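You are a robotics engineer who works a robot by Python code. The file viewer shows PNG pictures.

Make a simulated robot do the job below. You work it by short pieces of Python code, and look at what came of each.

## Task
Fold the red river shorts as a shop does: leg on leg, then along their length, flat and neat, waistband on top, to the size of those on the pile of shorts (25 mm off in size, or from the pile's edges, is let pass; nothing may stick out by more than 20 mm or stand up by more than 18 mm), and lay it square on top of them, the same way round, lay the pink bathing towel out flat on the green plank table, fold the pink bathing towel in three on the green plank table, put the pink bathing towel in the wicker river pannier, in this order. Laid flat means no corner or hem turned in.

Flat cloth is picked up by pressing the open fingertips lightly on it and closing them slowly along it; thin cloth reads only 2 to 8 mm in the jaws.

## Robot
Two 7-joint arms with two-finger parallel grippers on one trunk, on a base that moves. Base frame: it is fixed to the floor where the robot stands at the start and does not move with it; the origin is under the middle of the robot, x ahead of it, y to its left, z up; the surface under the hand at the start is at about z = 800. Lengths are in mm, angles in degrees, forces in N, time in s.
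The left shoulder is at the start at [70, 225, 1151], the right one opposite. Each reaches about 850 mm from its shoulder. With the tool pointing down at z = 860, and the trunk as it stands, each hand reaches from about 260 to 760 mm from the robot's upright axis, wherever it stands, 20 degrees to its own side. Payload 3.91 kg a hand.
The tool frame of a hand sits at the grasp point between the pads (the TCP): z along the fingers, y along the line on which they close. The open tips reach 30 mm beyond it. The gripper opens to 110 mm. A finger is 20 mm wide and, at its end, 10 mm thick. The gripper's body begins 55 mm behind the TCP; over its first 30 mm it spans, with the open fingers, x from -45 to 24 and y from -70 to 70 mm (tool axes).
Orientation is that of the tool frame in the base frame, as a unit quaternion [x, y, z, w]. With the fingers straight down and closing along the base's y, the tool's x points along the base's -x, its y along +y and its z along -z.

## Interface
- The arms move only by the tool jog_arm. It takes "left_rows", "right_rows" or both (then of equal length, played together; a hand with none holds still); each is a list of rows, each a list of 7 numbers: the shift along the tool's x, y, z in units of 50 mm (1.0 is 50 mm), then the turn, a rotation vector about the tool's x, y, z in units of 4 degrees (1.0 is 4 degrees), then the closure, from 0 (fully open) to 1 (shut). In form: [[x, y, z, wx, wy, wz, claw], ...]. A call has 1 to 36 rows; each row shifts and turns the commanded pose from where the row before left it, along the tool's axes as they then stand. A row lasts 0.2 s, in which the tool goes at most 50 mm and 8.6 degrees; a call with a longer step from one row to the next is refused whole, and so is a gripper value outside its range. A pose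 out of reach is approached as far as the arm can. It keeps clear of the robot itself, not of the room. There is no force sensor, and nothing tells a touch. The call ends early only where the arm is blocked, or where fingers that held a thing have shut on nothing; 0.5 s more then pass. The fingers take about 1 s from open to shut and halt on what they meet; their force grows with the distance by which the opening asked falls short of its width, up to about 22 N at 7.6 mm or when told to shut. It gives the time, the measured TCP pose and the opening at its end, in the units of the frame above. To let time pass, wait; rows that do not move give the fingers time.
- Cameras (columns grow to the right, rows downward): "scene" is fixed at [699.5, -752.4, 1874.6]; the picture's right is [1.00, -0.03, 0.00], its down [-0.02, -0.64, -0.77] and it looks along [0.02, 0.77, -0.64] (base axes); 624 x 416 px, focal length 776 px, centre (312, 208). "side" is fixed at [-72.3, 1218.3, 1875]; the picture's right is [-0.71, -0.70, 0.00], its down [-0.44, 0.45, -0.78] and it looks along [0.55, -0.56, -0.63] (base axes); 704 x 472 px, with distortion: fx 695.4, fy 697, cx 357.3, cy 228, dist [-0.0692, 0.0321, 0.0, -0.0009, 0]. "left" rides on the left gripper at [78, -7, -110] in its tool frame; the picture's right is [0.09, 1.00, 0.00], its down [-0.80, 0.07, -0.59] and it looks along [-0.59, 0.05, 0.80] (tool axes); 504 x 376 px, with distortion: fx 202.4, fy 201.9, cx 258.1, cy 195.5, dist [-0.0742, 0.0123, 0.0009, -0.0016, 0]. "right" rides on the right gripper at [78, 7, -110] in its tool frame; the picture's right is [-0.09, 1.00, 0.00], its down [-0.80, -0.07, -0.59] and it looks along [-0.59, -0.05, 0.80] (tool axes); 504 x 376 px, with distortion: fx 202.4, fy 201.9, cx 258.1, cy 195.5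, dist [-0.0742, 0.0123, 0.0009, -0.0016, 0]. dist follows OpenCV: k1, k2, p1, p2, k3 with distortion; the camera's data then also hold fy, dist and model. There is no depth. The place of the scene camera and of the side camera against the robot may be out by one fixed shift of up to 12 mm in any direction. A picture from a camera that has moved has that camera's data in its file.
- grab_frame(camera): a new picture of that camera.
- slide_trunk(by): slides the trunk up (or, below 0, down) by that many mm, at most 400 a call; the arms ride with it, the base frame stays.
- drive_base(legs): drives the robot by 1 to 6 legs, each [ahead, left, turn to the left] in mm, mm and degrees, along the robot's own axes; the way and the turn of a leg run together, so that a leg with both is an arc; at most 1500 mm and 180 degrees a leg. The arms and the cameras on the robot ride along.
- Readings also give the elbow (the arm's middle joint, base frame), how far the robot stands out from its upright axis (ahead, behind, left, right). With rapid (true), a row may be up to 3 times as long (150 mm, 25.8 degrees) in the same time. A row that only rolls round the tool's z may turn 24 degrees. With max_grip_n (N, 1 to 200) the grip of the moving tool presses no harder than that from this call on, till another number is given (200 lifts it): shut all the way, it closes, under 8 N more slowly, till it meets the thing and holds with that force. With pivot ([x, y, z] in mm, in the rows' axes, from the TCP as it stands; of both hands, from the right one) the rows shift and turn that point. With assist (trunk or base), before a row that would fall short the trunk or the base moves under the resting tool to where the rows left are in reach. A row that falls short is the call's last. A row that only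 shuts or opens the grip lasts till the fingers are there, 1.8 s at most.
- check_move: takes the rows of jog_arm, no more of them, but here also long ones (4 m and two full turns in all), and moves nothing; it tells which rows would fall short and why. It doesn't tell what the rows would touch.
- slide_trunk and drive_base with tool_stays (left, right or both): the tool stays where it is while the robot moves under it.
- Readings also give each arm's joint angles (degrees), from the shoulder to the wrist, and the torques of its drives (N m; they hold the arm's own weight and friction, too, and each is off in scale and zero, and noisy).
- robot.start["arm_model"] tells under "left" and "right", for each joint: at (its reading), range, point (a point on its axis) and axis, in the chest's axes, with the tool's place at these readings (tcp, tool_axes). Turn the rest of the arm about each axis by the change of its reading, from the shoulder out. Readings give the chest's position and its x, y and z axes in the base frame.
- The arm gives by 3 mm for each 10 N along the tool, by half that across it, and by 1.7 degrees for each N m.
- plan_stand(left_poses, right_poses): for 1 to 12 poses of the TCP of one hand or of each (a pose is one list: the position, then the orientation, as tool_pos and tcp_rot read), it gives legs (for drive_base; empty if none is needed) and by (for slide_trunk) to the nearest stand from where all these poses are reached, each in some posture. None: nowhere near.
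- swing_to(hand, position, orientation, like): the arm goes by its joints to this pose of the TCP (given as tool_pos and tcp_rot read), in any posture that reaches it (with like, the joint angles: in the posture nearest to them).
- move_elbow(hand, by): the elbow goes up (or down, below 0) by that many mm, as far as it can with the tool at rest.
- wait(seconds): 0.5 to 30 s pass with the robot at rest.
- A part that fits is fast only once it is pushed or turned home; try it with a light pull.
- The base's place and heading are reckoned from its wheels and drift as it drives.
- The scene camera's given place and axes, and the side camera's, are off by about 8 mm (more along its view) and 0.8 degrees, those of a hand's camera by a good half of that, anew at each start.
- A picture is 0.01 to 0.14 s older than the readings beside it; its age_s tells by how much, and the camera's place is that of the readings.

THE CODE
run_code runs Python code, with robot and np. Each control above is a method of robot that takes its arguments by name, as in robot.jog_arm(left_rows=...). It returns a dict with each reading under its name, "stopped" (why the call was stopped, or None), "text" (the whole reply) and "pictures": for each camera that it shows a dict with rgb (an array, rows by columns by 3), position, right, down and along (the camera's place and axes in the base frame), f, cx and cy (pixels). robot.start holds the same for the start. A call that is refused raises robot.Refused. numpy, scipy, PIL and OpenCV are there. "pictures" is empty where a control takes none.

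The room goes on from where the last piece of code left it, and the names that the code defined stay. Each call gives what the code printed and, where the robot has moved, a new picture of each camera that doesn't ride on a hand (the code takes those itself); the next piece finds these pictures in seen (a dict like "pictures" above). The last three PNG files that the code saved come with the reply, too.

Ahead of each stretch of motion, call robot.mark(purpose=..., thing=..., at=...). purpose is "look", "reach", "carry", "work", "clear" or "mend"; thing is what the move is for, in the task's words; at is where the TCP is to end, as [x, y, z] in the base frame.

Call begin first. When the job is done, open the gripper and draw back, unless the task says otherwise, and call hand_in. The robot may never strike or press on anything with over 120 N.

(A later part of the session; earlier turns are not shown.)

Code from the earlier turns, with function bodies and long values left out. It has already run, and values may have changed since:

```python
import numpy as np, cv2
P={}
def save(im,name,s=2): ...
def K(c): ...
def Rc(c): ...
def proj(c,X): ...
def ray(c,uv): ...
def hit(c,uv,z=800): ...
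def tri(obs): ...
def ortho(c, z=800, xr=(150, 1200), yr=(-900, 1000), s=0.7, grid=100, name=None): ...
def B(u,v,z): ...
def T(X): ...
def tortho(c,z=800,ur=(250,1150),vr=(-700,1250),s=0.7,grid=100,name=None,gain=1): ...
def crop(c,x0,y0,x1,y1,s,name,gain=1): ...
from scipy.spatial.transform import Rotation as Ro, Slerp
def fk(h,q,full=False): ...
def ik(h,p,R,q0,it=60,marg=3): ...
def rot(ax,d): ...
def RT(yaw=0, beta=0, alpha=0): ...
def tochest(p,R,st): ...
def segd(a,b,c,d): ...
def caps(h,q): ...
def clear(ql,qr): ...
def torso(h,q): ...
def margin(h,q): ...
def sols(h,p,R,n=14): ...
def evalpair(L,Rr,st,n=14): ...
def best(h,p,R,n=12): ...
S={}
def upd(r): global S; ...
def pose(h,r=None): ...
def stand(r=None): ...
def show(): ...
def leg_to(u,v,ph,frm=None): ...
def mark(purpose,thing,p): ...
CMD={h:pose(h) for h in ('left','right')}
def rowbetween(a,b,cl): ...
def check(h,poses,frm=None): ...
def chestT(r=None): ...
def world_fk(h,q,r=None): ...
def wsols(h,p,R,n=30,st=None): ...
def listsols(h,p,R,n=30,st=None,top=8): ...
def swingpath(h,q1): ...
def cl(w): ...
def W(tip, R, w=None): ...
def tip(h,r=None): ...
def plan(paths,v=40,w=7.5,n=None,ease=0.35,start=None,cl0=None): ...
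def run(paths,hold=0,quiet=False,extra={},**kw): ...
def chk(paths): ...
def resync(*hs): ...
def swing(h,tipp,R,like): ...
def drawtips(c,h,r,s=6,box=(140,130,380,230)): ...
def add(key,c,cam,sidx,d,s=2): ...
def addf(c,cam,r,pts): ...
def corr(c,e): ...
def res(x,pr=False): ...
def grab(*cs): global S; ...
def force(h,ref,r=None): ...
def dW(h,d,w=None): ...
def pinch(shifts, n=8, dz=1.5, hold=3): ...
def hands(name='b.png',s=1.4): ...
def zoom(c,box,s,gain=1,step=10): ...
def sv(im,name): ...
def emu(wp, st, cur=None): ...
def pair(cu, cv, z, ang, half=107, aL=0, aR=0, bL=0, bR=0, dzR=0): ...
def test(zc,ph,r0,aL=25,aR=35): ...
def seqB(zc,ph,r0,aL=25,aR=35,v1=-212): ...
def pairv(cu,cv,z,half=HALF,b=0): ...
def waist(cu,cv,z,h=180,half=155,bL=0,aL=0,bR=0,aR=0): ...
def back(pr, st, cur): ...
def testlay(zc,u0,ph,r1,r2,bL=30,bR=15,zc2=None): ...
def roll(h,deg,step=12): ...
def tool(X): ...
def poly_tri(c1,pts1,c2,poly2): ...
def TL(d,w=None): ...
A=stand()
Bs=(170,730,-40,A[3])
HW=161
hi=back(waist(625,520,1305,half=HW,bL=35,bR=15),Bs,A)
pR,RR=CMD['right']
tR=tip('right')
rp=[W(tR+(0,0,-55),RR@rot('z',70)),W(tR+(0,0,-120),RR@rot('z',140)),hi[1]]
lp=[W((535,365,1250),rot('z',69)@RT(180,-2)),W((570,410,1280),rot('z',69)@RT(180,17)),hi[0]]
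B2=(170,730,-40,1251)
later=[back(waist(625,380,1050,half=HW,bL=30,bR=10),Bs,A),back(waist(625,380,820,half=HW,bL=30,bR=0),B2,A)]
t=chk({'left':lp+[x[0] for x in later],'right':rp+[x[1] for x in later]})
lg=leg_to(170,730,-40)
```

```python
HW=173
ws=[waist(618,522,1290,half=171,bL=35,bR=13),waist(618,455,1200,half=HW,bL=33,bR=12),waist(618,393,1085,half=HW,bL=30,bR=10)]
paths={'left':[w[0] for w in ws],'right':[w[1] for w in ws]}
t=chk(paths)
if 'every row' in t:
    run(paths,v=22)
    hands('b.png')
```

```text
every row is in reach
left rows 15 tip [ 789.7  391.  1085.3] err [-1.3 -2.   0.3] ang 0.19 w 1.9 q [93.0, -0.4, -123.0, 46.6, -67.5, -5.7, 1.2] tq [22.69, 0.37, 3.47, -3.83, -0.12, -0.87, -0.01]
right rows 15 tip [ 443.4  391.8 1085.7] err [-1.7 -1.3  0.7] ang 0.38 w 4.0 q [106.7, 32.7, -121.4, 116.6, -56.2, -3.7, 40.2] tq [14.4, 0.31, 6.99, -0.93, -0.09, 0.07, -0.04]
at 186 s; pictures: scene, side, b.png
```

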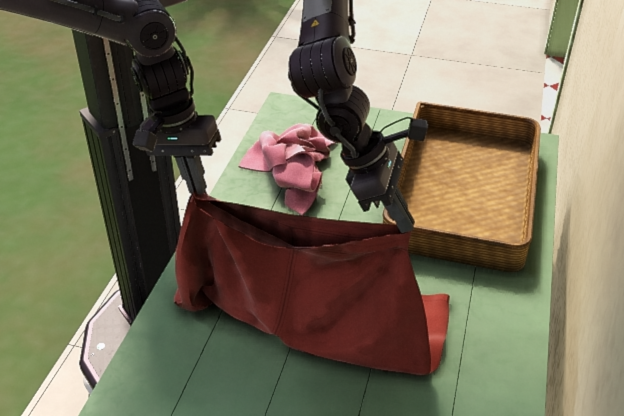

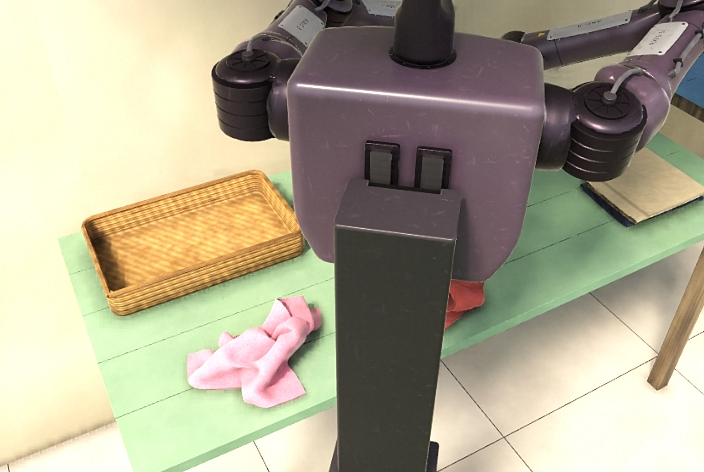

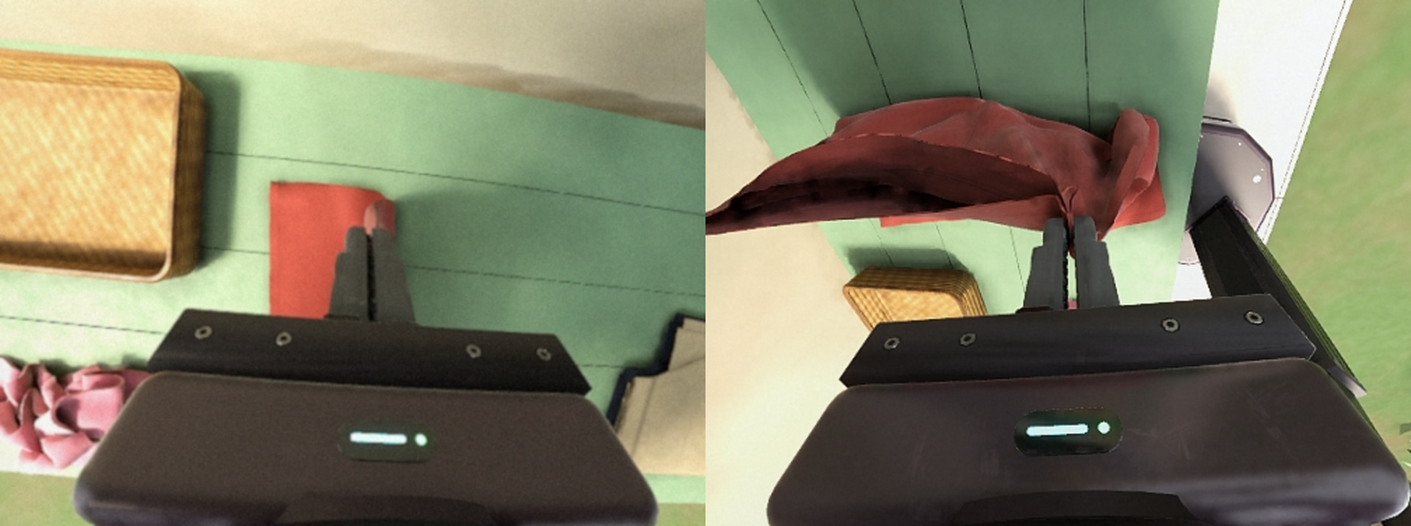

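```python
s=stand()
upd(robot.drive_base(legs=[leg_to(s[0],s[1]-230,s[2])]))
upd(robot.slide_trunk(by=-185))
s=stand()
upd(robot.drive_base(legs=[leg_to(s[0],s[1]-150,s[2])]));resync();show()
hands('b.png')
grab('scene');tortho(P['scene'],z=803,ur=(280,1000),vr=(-100,700),s=1.3,grid=50,name='a.png');
```

```text
t 194.0 stand [ 169.4  356.   -39.4 1251.3]
left [774.9  12.1 926. ] z [ 0.5   0.01 -0.87] x [0.87 0.   0.5 ] w 1.9 q [92.8, -0.6, -122.8, 46.0, -67.6, -5.8, 0.8] elb [ 584.  277. 1255.]
right [438.8  10.5 930.2] z [ 0.17  0.01 -0.98] x [ 0.01 -1.   -0.01] w 4.0 q [106.6, 32.8, -121.2, 116.3, -56.4, -3.5, 40.0] elb [ 179. -137. 1316.]
at 194 s; pictures: scene, side, b.png, a.png
```

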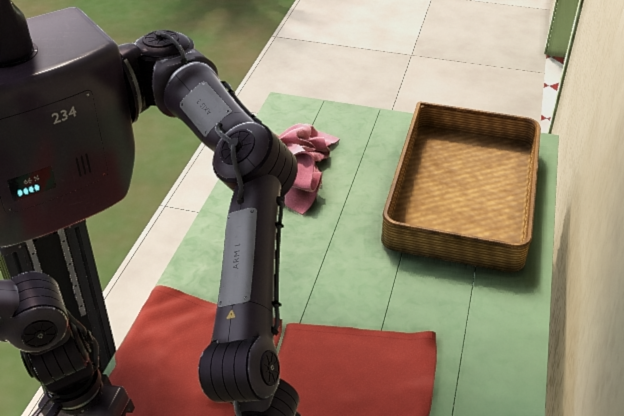

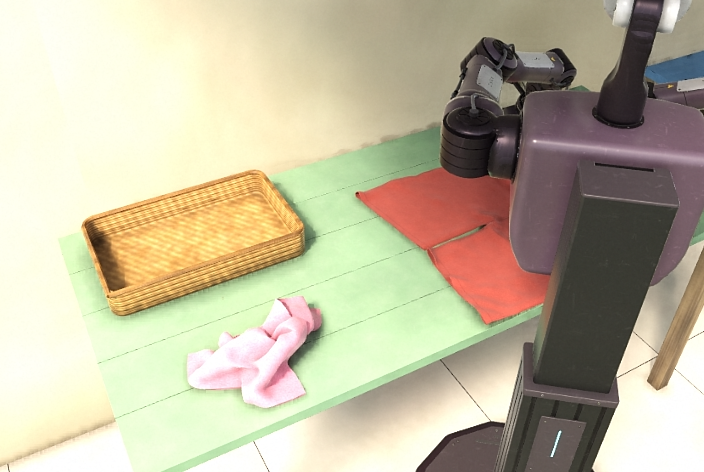

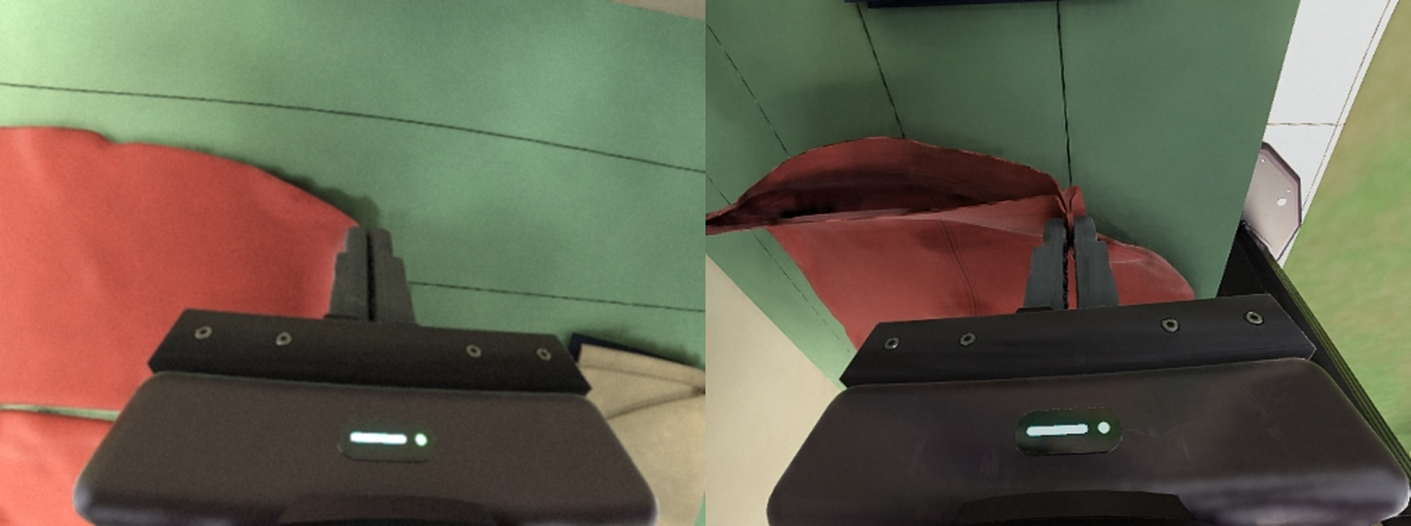

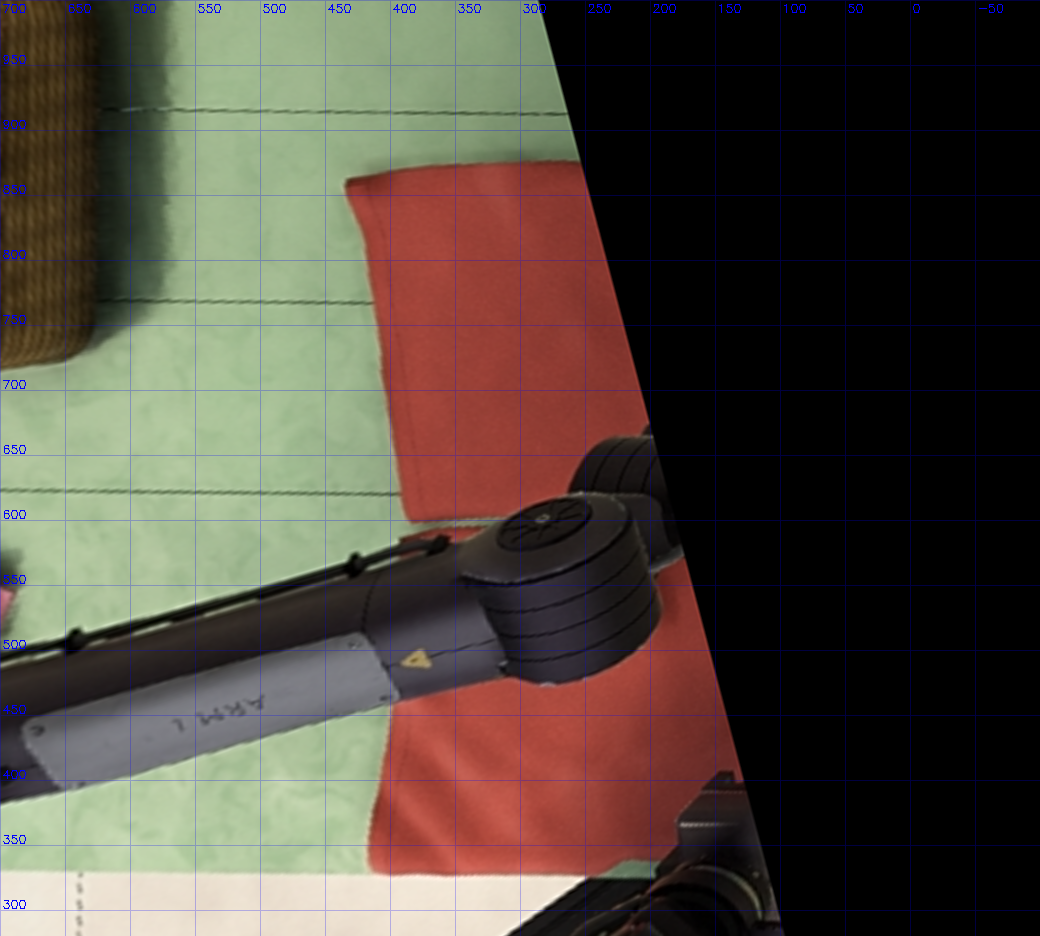

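```python
wl,wr=waist(617,-22,850,half=174,bL=27,aL=6,bR=4)
wl2,wr2=waist(617,-40,816,half=174,bL=25,aL=12,bR=0)
wr2=W((443,-36,818),RT(90))
rl=[W((791,-42,820),wl2[1],36),W((770,-50,880),wl2[1],44)]
t=chk({'left':[wl,wl2]+rl,'right':[wr,wr2,wr2,wr2]})
if 'every row' in t:
    run({'left':[wl,wl2],'right':[wr,wr2]},v=20)
    mark('clear','red river shorts',(760,-50,905))
    run({'left':rl[:1]},n=3,ease=0,quiet=True);run({'left':rl[1:]},v=20)
    hands('b.png')
    grab('scene');a=tortho(P['scene'],z=803,ur=(280,1000),vr=(-100,500),s=1.2,grid=50)
    sv(np.hstack([a,tortho(P['left'],z=803,ur=(280,1000),vr=(-100,500),s=1.2,grid=50)]),'a.png')
```

```text
left hand would fall short: row 2, 3, 4 (row 2: the arm is stretched; short by 30.0 mm and 5.0 degrees; the last pose is in reach with the trunk moved by -100.0 mm; with assist the robot looks for a place from which the rows are in reach)
at 194 s; pictures: scene, side
```

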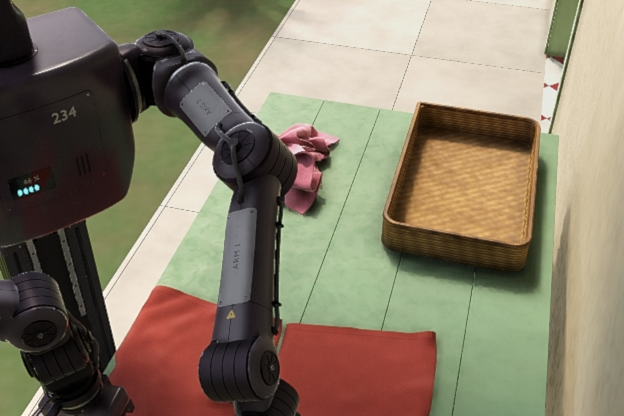

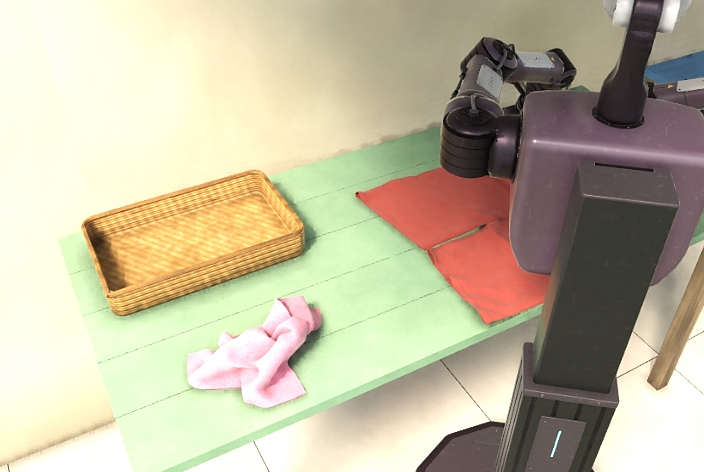

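```python
s=stand();st=(s[0],s[1]-48,s[2],s[3]-70)
t=chk({'left':[emu(x,st) for x in [wl2]+rl],'right':[emu(wr2,st)]*3})
if 'every row' in t:
    upd(robot.drive_base(legs=[leg_to(*st[:3])]));upd(robot.slide_trunk(by=-70));resync()
    run({'left':[wl2],'right':[wr2]},v=15)
    mark('clear','red river shorts',(760,-50,905))
    run({'left':rl[:1]},n=3,ease=0,quiet=True);run({'left':rl[1:]},v=20)
    hands('b.png')
    grab('scene');a=tortho(P['scene'],z=803,ur=(280,1000),vr=(-100,500),s=1.2,grid=50)
    sv(np.hstack([a,tortho(P['left'],z=803,ur=(280,1000),vr=(-100,500),s=1.2,grid=50)]),'a.png')
```

```text
every row is in reach
left rows 4 tip [791.3 -40.4 817.1] err [ 0.2 -0.5  1. ] ang 0.23 w 1.9 q [67.7, -5.5, -39.7, 22.9, -46.3, -81.0, -74.1] tq [20.88, -0.17, 1.72, 5.77, 0.65, -0.3, -0.07]
right rows 4 tip [443.6 -36.1 817.5] err [ 0.5 -0.1 -0.5] ang 0.33 w 3.8 q [104.7, 24.0, -120.8, 106.6, -62.4, 5.6, 40.7] tq [14.78, 0.95, 5.59, -0.29, -0.56, 0.35, -0.02]
left rows 6 tip [771.6 -48.6 879.1] err [ 1.5  1.4 -0.9] ang 0.24 w 45.0 q [67.5, -6.5, -28.2, 31.4, -57.7, -94.7, -67.1] tq [21.8, -1.35, 2.18, 7.87, 0.28, -0.39, 0.01]
at 205 s; pictures: scene, side, b.png, a.png
```

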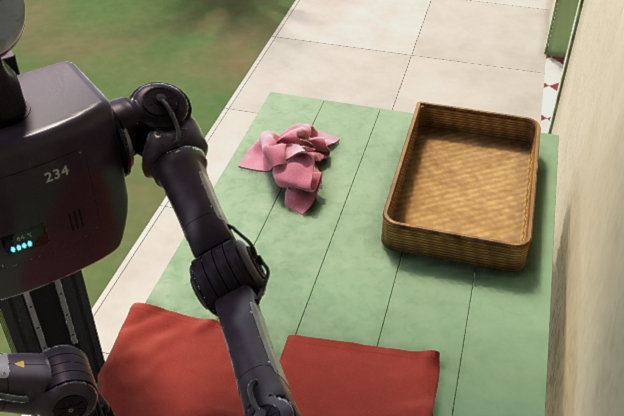

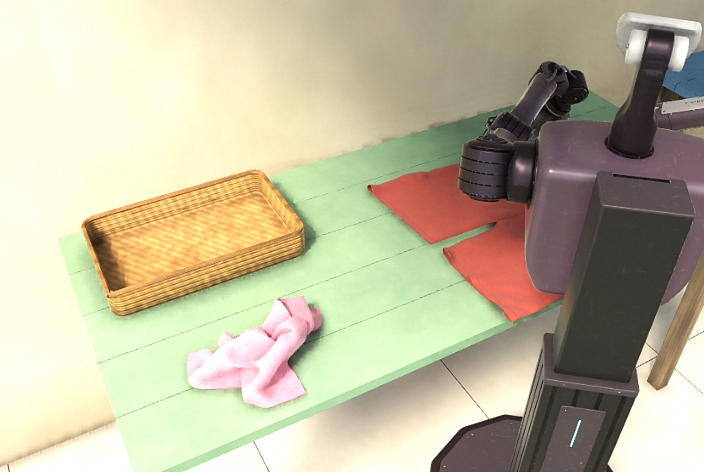

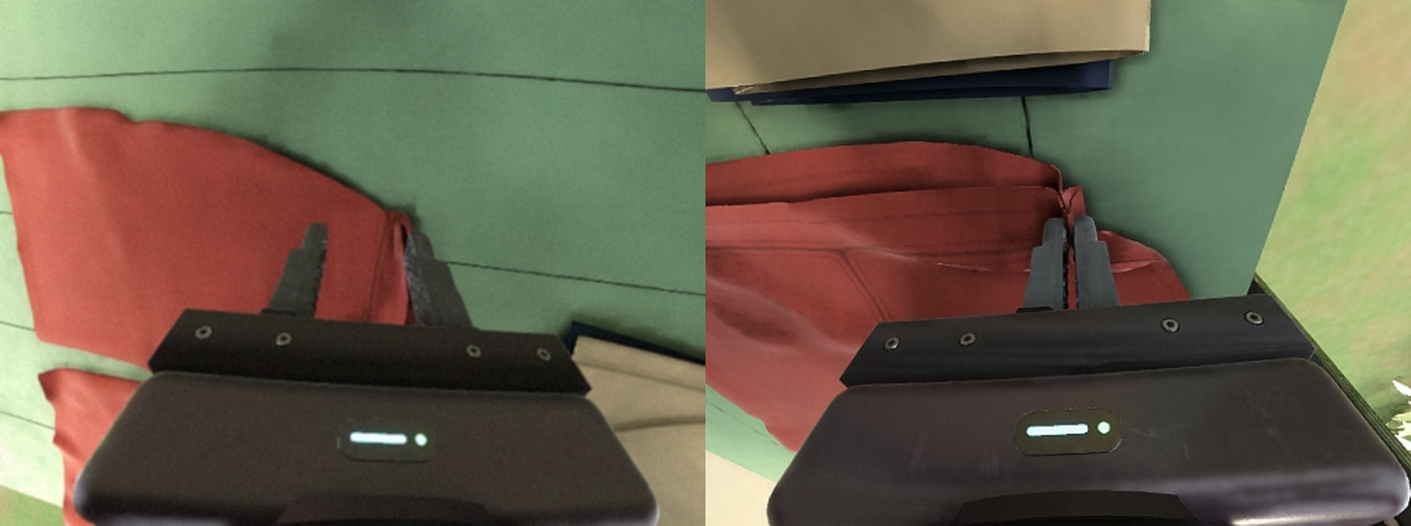

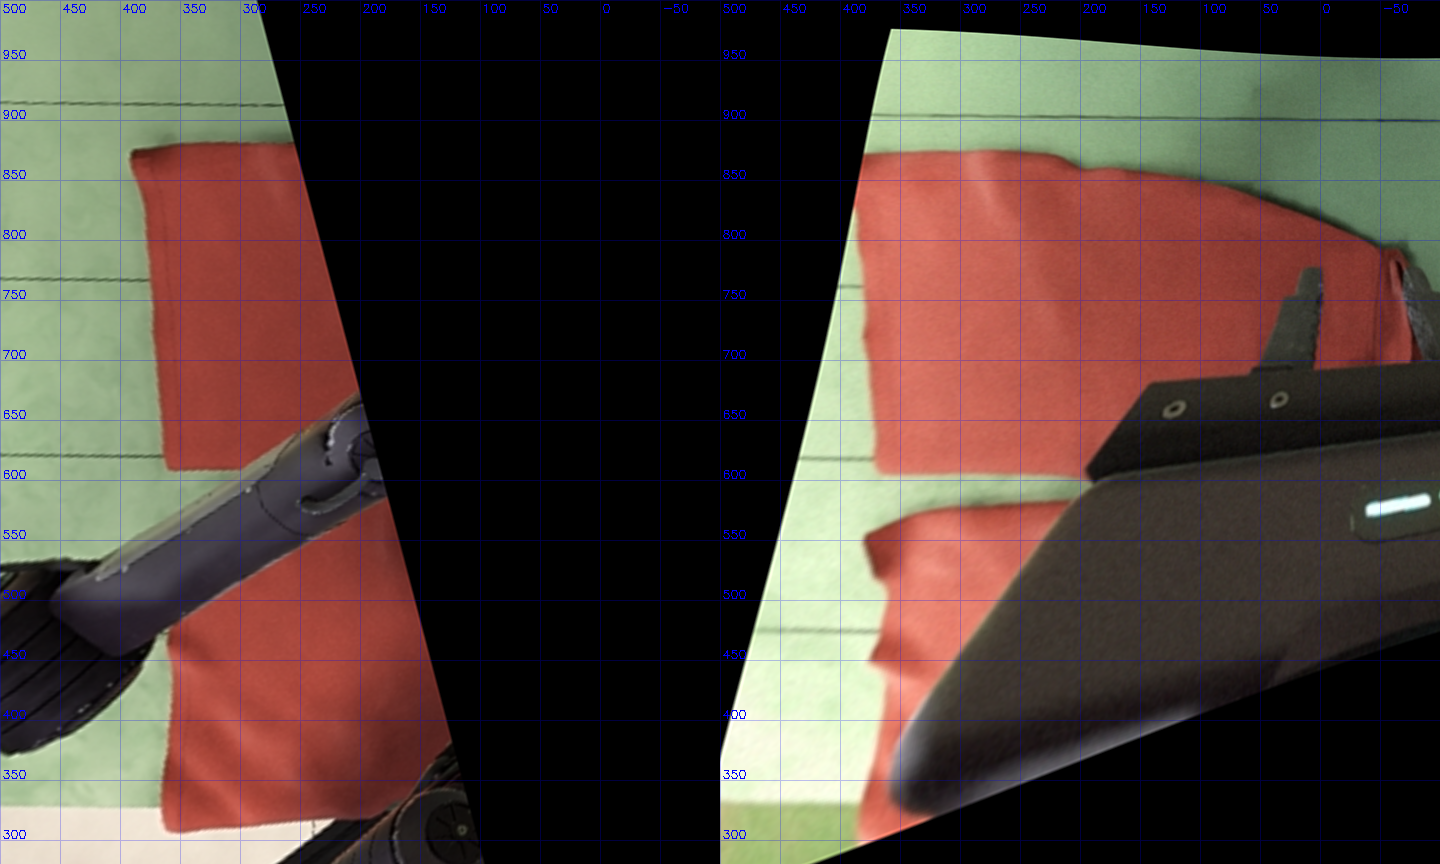

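```python
mark('reach','red river shorts',(350,340,832))
s=stand();st=(15,160,0,s[3])
lg=leg_to(*st[:3]);print(lg)
upd(robot.drive_base(legs=[lg],tool_stays='right'));resync();show()
paths={'left':[W((520,320,900),RT(245,12),40),W((352,338,865),RT(270),34)]}
t=chk(paths)
if 'every row' in t:
    run(paths,v=40)
    hands('b.png')
    grab('side');a=tortho(P['side'],z=803,ur=(280,1000),vr=(-100,500),s=1.2,grid=50)
    sv(a,'c.png');tortho(P['left'],z=802,ur=(250,550),vr=(200,450),s=3,grid=50,name='a.png')
```

```text
[-97.49165347924614, -193.90260390980544, 39.900000000000006]
t 210.7 stand [1.4700e+01 1.6690e+02 4.0000e-01 1.1817e+03]
left [700.4 269.  905.7] z [ 0.2   0.42 -0.89] x [0.75 0.52 0.42] w 45.0 q [67.6, -6.5, -28.2, 31.4, -57.7, -94.6, -67.1] elb [ 364.  348. 1085.]
right [446.8 -32.1 847.3] z [-0.01  0.   -1.  ] x [ 0.01 -1.   -0.  ] w 3.8 q [105.0, 44.4, -122.4, 111.7, -65.8, 2.2, 64.6] elb [ 310. -257. 1230.]
left hand would fall short: row 1, 2 (row 1: joint 6 at its end (1 is at the shoulder); short by 58.0 mm and 12.0 degrees; another posture of the arm reaches the last pose; with assist the robot looks for a place from which the rows are in reach)
at 211 s; pictures: scene, side
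```

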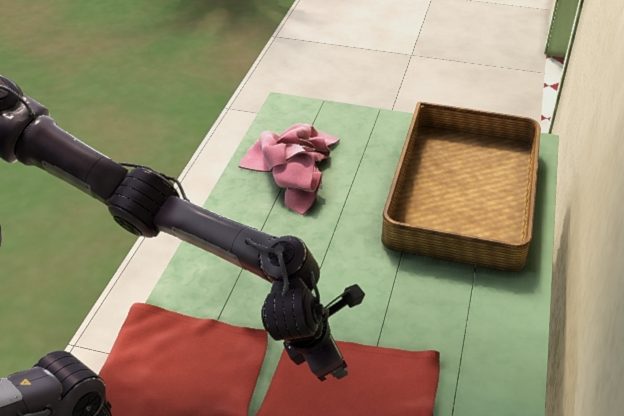

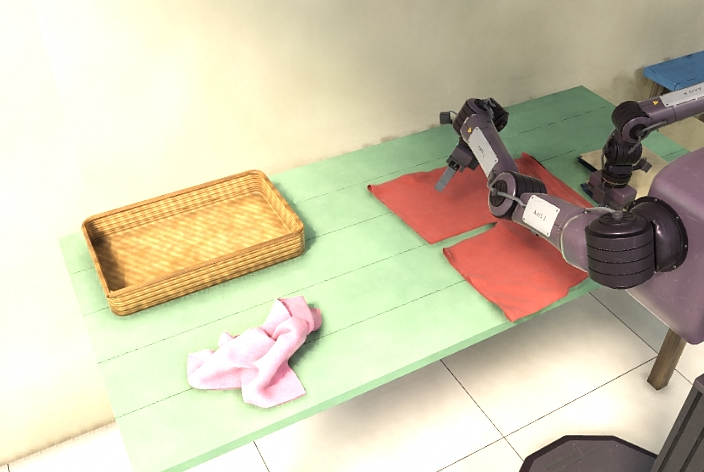

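```python
grab('side','scene')
sv(np.hstack([tortho(P['side'],z=802,ur=(280,950),vr=(-150,450),s=1.2,grid=50),tortho(P['scene'],z=802,ur=(280,950),vr=(-150,450),s=1.2,grid=50)]),'c.png')
sl=listsols('left',(352,338,895),RT(270),40)
swingpath('left',sl[0])
```

```text
[ 123.   43. -132.  134.  -61.    5.   83.] marg 10 elbow [267. 417. 114.] torso 161
[-55. 139.  45. 134. -58.   6.  84.] marg 8 elbow [267. 410. 126.] torso 160
[ 104.   51. -111.  133.  -77.   -0.   80.] marg 7 elbow [267. 443.  45.] torso 167
[-53. 140.  43. 134. -56.   6.  84.] marg 7 elbow [266. 404. 135.] torso 159
[-52. 141.  43. 134. -56.   6.  85.] marg 6 elbow [266. 403. 137.] torso 158
[ 103.   51. -109.  133.  -78.   -0.   80.] marg 6 elbow [267. 444.  40.] torso 168
[-52. 141.  42. 134. -55.   7.  85.] marg 6 elbow [266. 401. 140.] torso 158
[-51. 141.  41. 135. -54.   7.  85.] marg 6 elbow [266. 400. 141.] torso 158
[698. 268. 909.] [ 0.21  0.42 -0.88] [0.75 0.52 0.42] elb [ 367.  345. 1085.]
[ 754.  253. 1020.] [ 0.56  0.35 -0.75] [0.45 0.63 0.63] elb [ 378.  374. 1116.]
[ 766.  218. 1105.] [ 0.79  0.21 -0.58] [0.27 0.72 0.64] elb [ 384.  403. 1148.]
[ 744.  178. 1142.] [ 0.88  0.04 -0.47] [0.26 0.78 0.56] elb [ 382.  433. 1181.]
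[ 702.  155. 1126.] [ 0.87 -0.11 -0.48] [0.36 0.81 0.46] elb [ 375.  464. 1211.]
[ 645.  165. 1070.] [ 0.77 -0.19 -0.61] [0.45 0.83 0.32] elb [ 360.  494. 1240.]
[572. 209. 998.] [ 0.6  -0.17 -0.79] [0.44 0.88 0.15] elb [ 340.  524. 1264.]
[475. 274. 933.] [ 0.33 -0.08 -0.94] [0.28 0.96 0.01] elb [ 314.  554. 1283.]
[352. 338. 895.] [ 0.  0. -1.] [-0.  1.  0.] elb [ 285.  581. 1295.]
at 211 s; pictures: c.png
```

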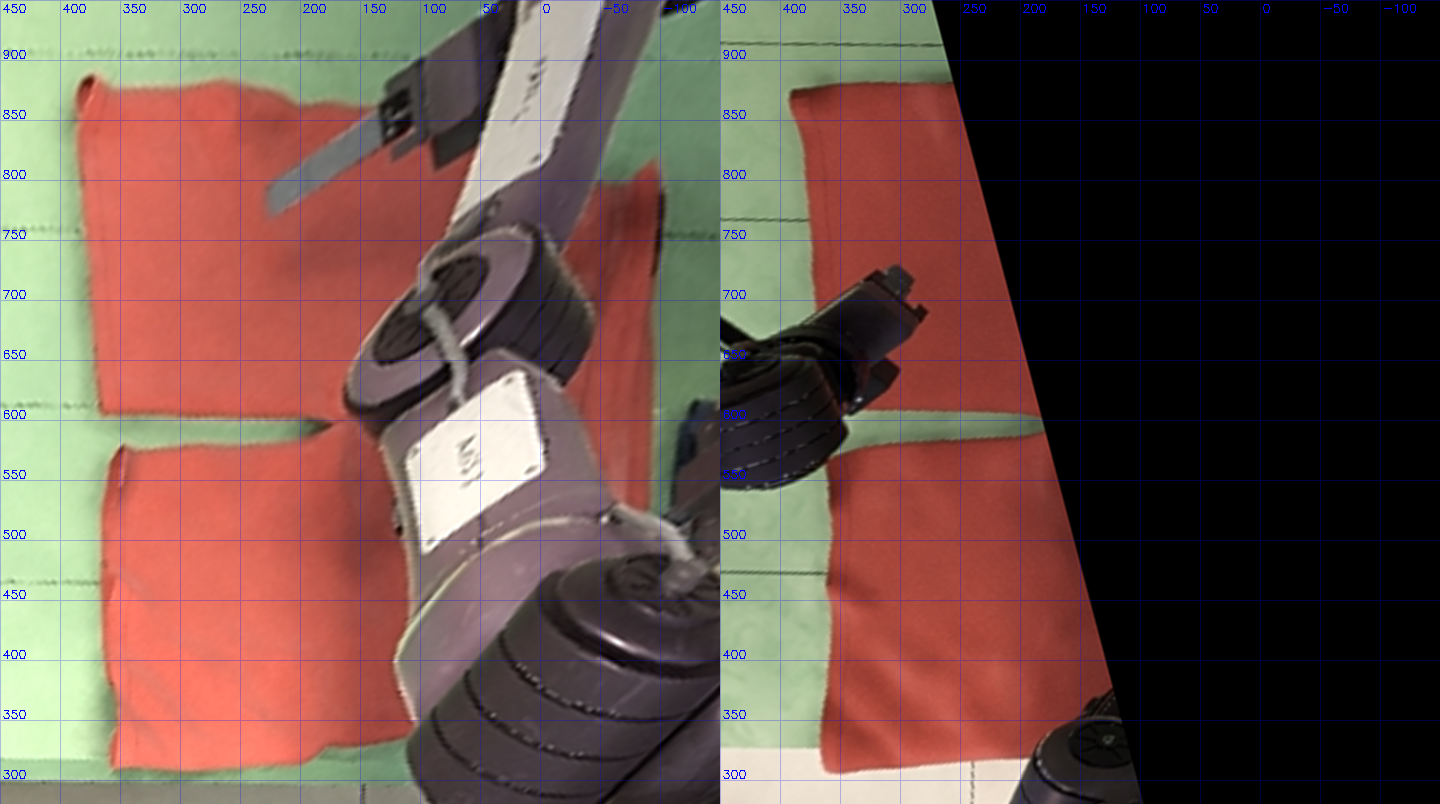

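```python
swing('left',(355,338,865),RT(270),[115,46,-123,134,-67,3,82])
hands('b.png')
tortho(P['left'],z=802,ur=(250,650),vr=(150,450),s=2.5,grid=50,name='a.png');
```

```text
left tip [354.7 337.5 864.8] q [115.4, 46.2, -122.9, 133.3, -68.2, 3.1, 82.3] t 214.9
at 215 s; pictures: scene, side, b.png, a.png
```

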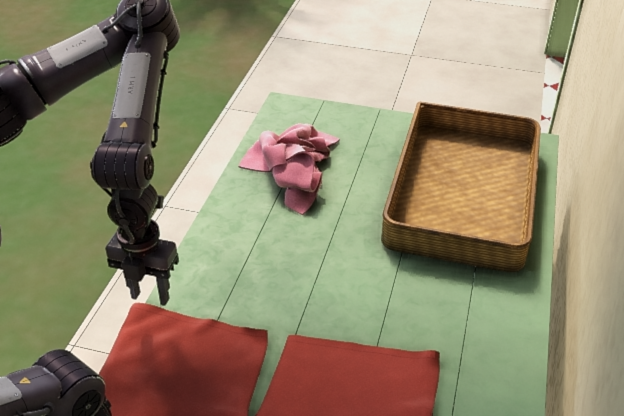

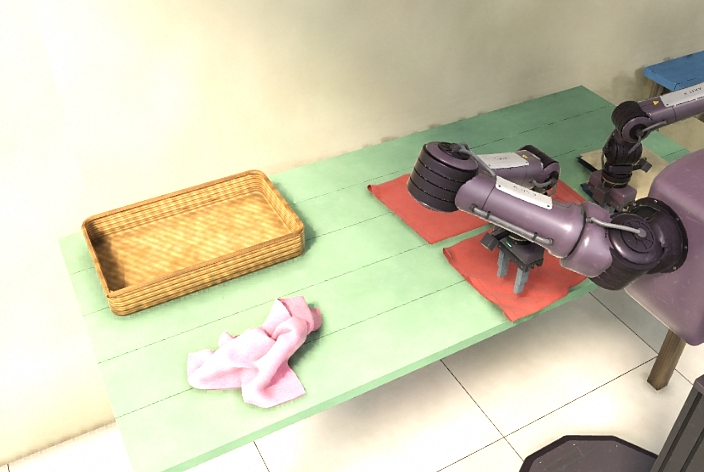

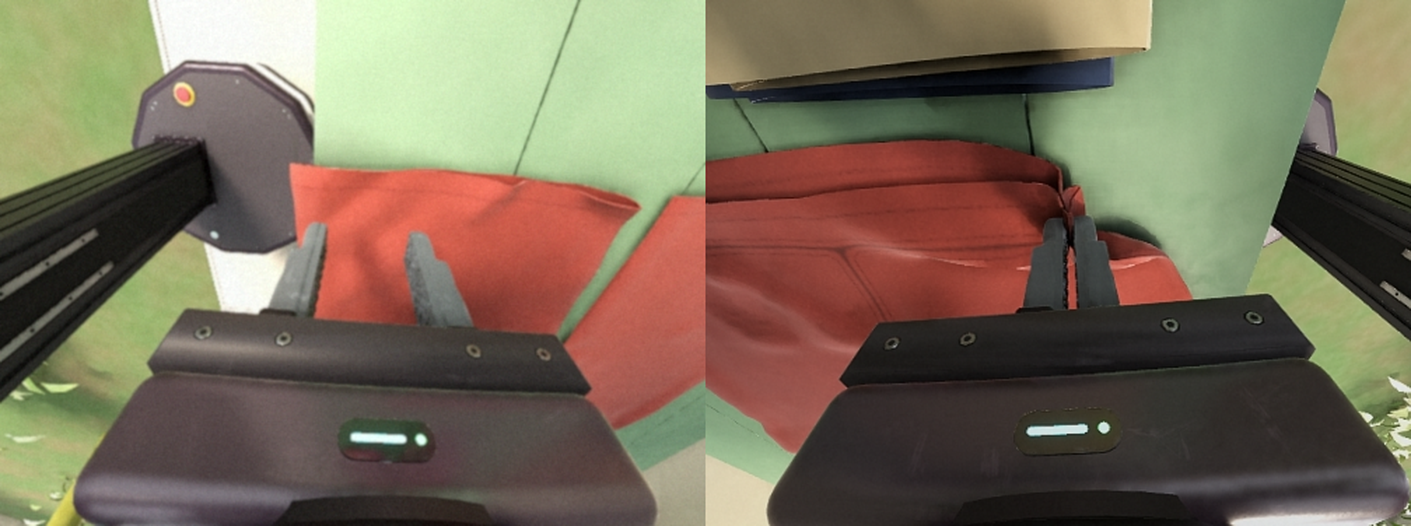

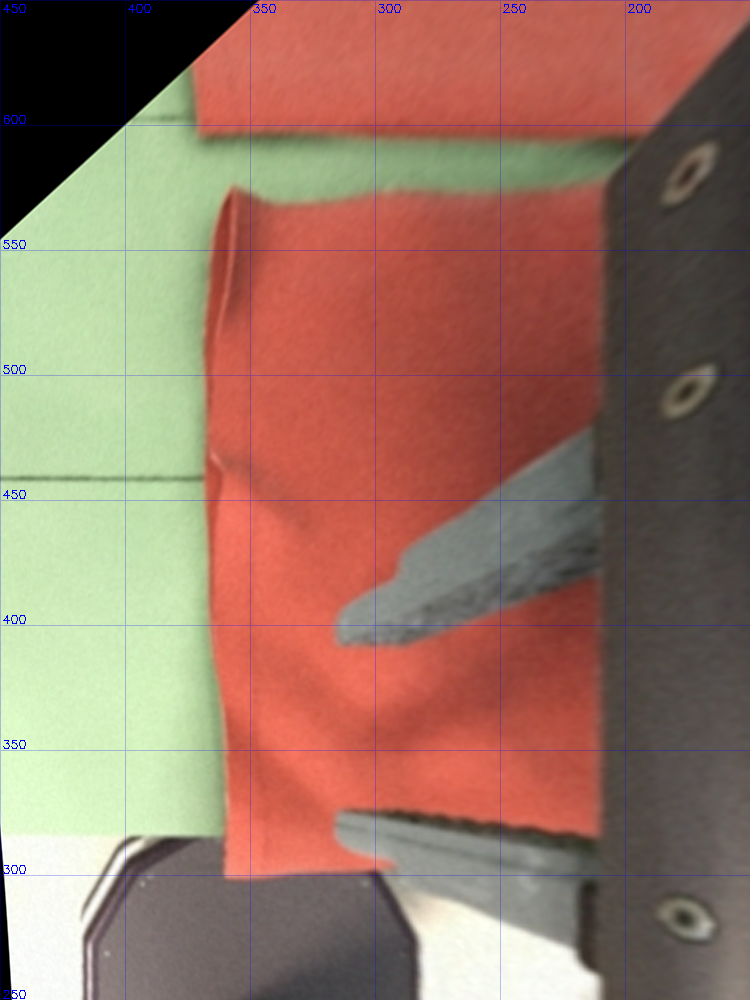

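```python
ref=S
run({'left':[W((344,337,835),RT(270),34),W((344,337,800.5),RT(270),34)]},v=18)
print(force('left',ref))
pinch({'left':(6,0,0)},n=6,dz=0)
grab('left');a=zoom(P['left'],(180,90,340,230),4)
mark('work','red river shorts',(690,340,845))
tR=tip('right')
paths={'left':[W((362,336,880),RT(270)),W((405,334,985),RT(270,-5))],'right':[W((446,-31,840),RT(90)),W((448,-29,875),RT(90))]}
t=chk(paths)
if 'every row' in t:
    run(paths,v=22)
grab('left');sv(np.hstack([a,zoom(P['left'],(180,90,340,230),4)]),'a.png');hands('b.png')
```

```text
left rows 6 tip [344.6 337.2 802.7] err [0.5 0.1 2.2] ang 0.12 w 33.8 q [102.7, 45.3, -124.0, 129.5, -64.9, -8.7, 79.2] tq [11.07, -0.53, 4.63, 1.43, 0.08, 0.08, -0.06]
[ 3.1 -1.7 -1.4]
left tip [349.9 337.  802.7] err [ 0.  -0.1  2.2] w 3.0
every row is in reach
left rows 11 tip [406.  334.4 984.8] err [ 1.   0.4 -0.2] ang 0.17 w 2.9 q [133.3, 40.5, -121.2, 120.5, -74.3, 31.5, 73.8] tq [12.8, -1.17, 6.31, -2.71, -0.08, 0.04, 0.01]
right rows 11 tip [447.8 -28.9 876.1] err [-0.4  0.2  1.1] ang 0.36 w 3.8 q [111.7, 45.8, -118.5, 115.1, -72.3, 7.8, 67.2] tq [14.1, -0.45, 7.38, -1.53, -0.13, -0.02, -0.04]
at 223 s; pictures: scene, side, a.png, b.png
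```

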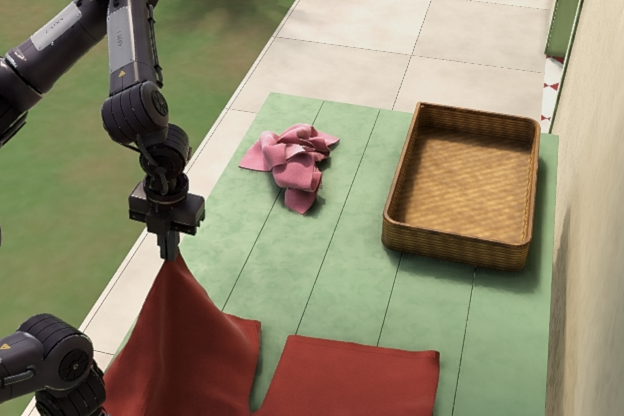

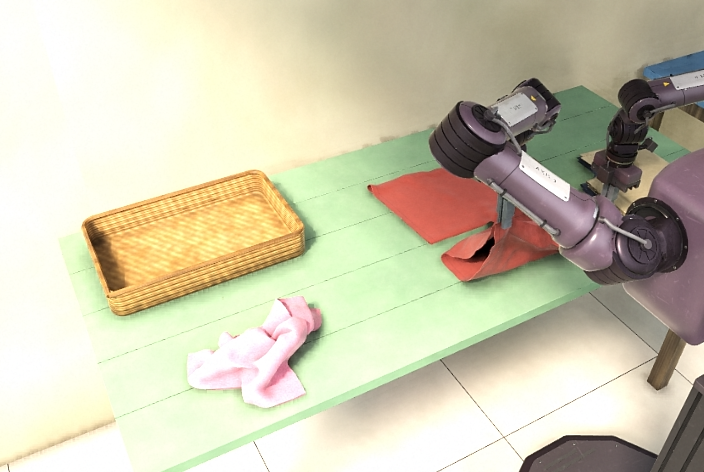

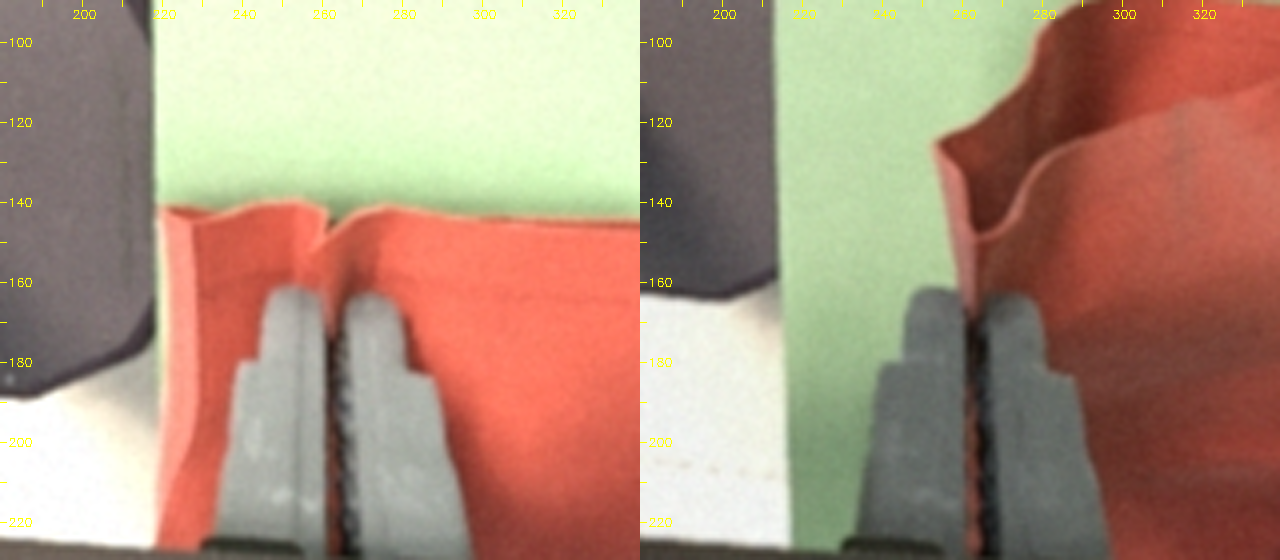

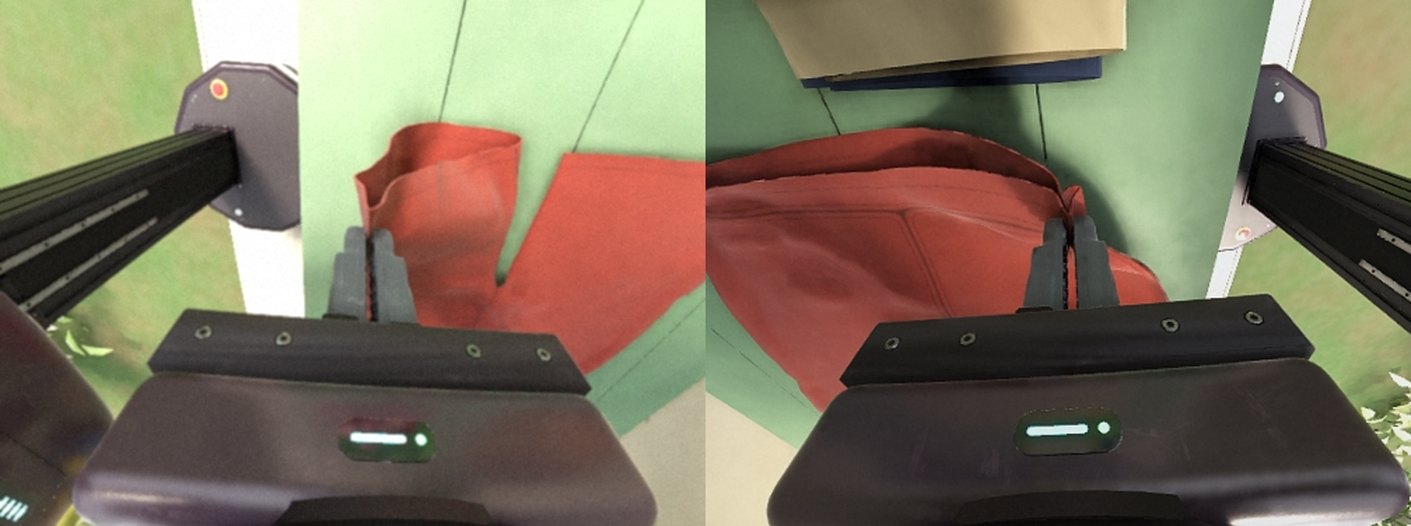

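```python
s=stand()
upd(robot.drive_base(legs=[leg_to(s[0]-165,s[1],s[2])]));resync();show()
hands('b.png')
grab('side','scene')
sv(np.hstack([tortho(P['side'],z=802,ur=(250,850),vr=(-150,450),s=1.2,grid=50),tortho(P['left'],z=802,ur=(250,850),vr=(-150,450),s=1.2,grid=50)]),'c.png')
tortho(P['right'],z=802,ur=(250,850),vr=(-250,350),s=1.4,grid=50,name='a.png',gain=1.3);
```

```text
t 225.0 stand [-1.5240e+02  1.6610e+02  8.0000e-01  1.1814e+03]
left [ 238.   336.9 1014.6] z [-0.09 -0.   -1.  ] x [-0.  1. -0.] w 2.9 q [133.3, 40.6, -121.2, 120.5, -74.4, 31.5, 73.8] elb [  91.  574. 1338.]
right [279.6 -26.4 905.6] z [ 0. -0. -1.] x [ 0.01 -1.    0.  ] w 3.8 q [111.6, 45.7, -118.5, 114.9, -72.3, 7.8, 67.1] elb [ 130. -260. 1254.]
at 226 s; pictures: scene, side, b.png, c.png, a.png
```

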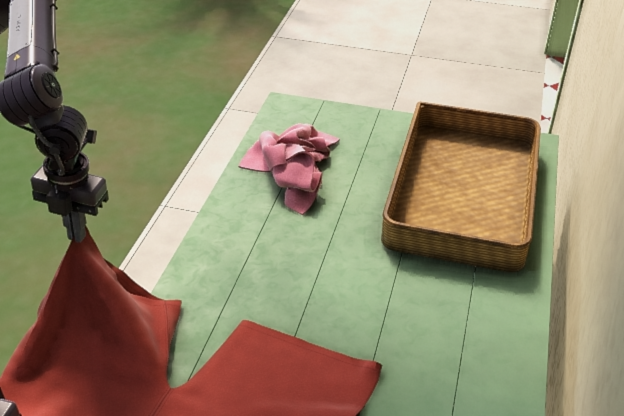

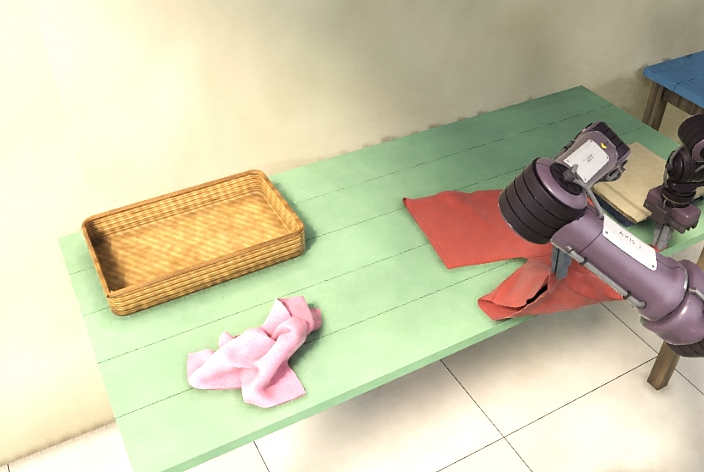

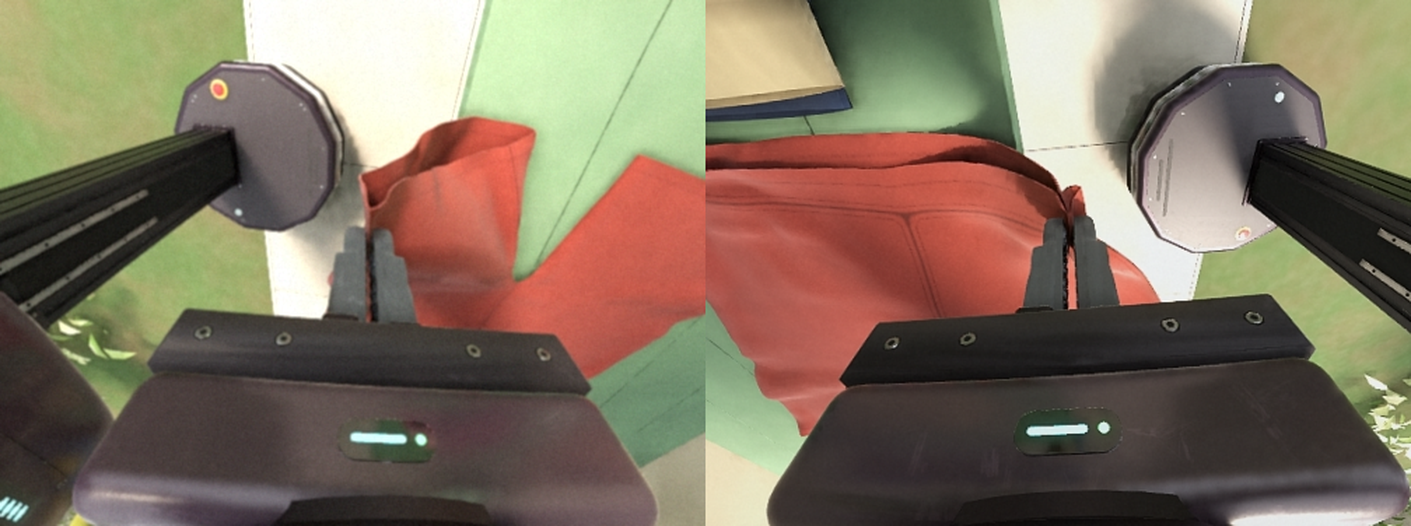

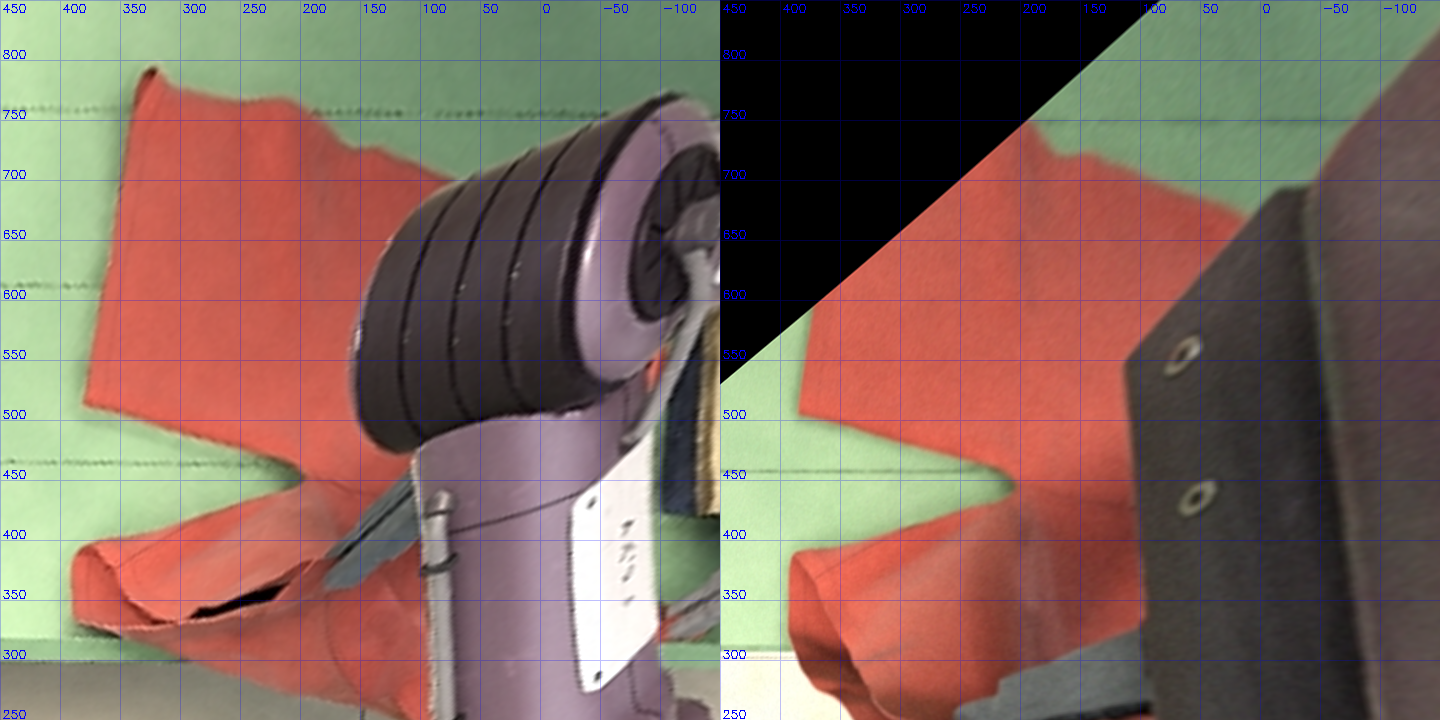

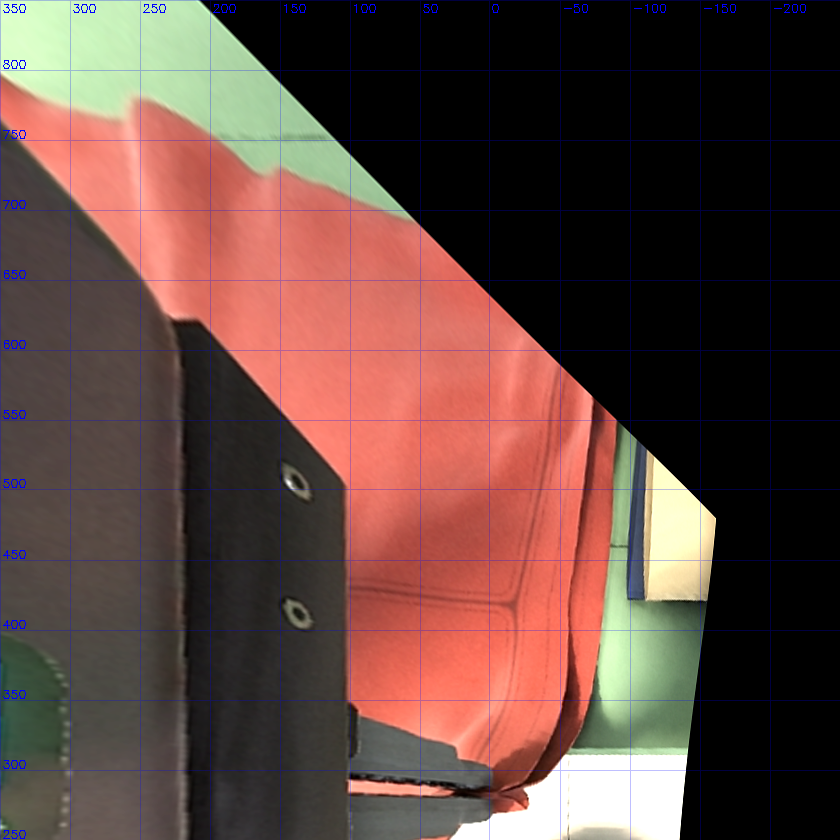

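```python
run({'left':[W((325,335,1003),RT(266,0))],'right':[W((288,-30,882),RT(86))]},v=25)
s=stand()
upd(robot.drive_base(legs=[leg_to(s[0]+255,s[1]-25,s[2])]));resync();show()
hands('b.png')
grab('side','scene')
sv(np.hstack([tortho(P['right'],z=803,ur=(350,850),vr=(-200,400),s=1.2,grid=50,gain=1.3),tortho(P['left'],z=803,ur=(350,850),vr=(-100,500),s=1.2,grid=50)]),'c.png')
sv(zoom(P['side'],(390,130,620,310),5),'a.png')
```

```text
left rows 6 tip [ 324.7  335.1 1003.2] err [-0.3  0.1  0.2] ang 0.13 w 2.9 q [132.1, 32.4, -123.9, 103.6, -73.2, 31.2, 60.5] tq [15.05, -1.2, 6.67, -3.65, 0.04, -0.13, 0.01]
right rows 6 tip [287.7 -29.8 882.8] err [-0.5  0.1  0.8] ang 0.32 w 3.8 q [112.0, 46.0, -117.7, 113.4, -73.3, 8.9, 69.7] tq [14.95, -0.64, 7.19, -1.88, -0.24, -0.05, -0.03]
t 230.5 stand [9.7600e+01 1.3710e+02 7.0000e-01 1.1811e+03]
left [ 575.5  307.8 1034.5] z [ 0.01  0.   -1.  ] x [0.07 1.   0.  ] w 2.9 q [132.2, 32.6, -123.8, 103.9, -73.2, 31.1, 60.7] elb [ 366.  513. 1349.]
right [538. -57. 914.] z [ 0.01  0.   -1.  ] x [-0.07 -1.   -0.  ] w 3.8 q [112.0, 46.1, -117.6, 113.7, -73.3, 8.8, 69.8] elb [ 380. -289. 1256.]
at 231 s; pictures: scene, side, b.png, c.png, a.png
```

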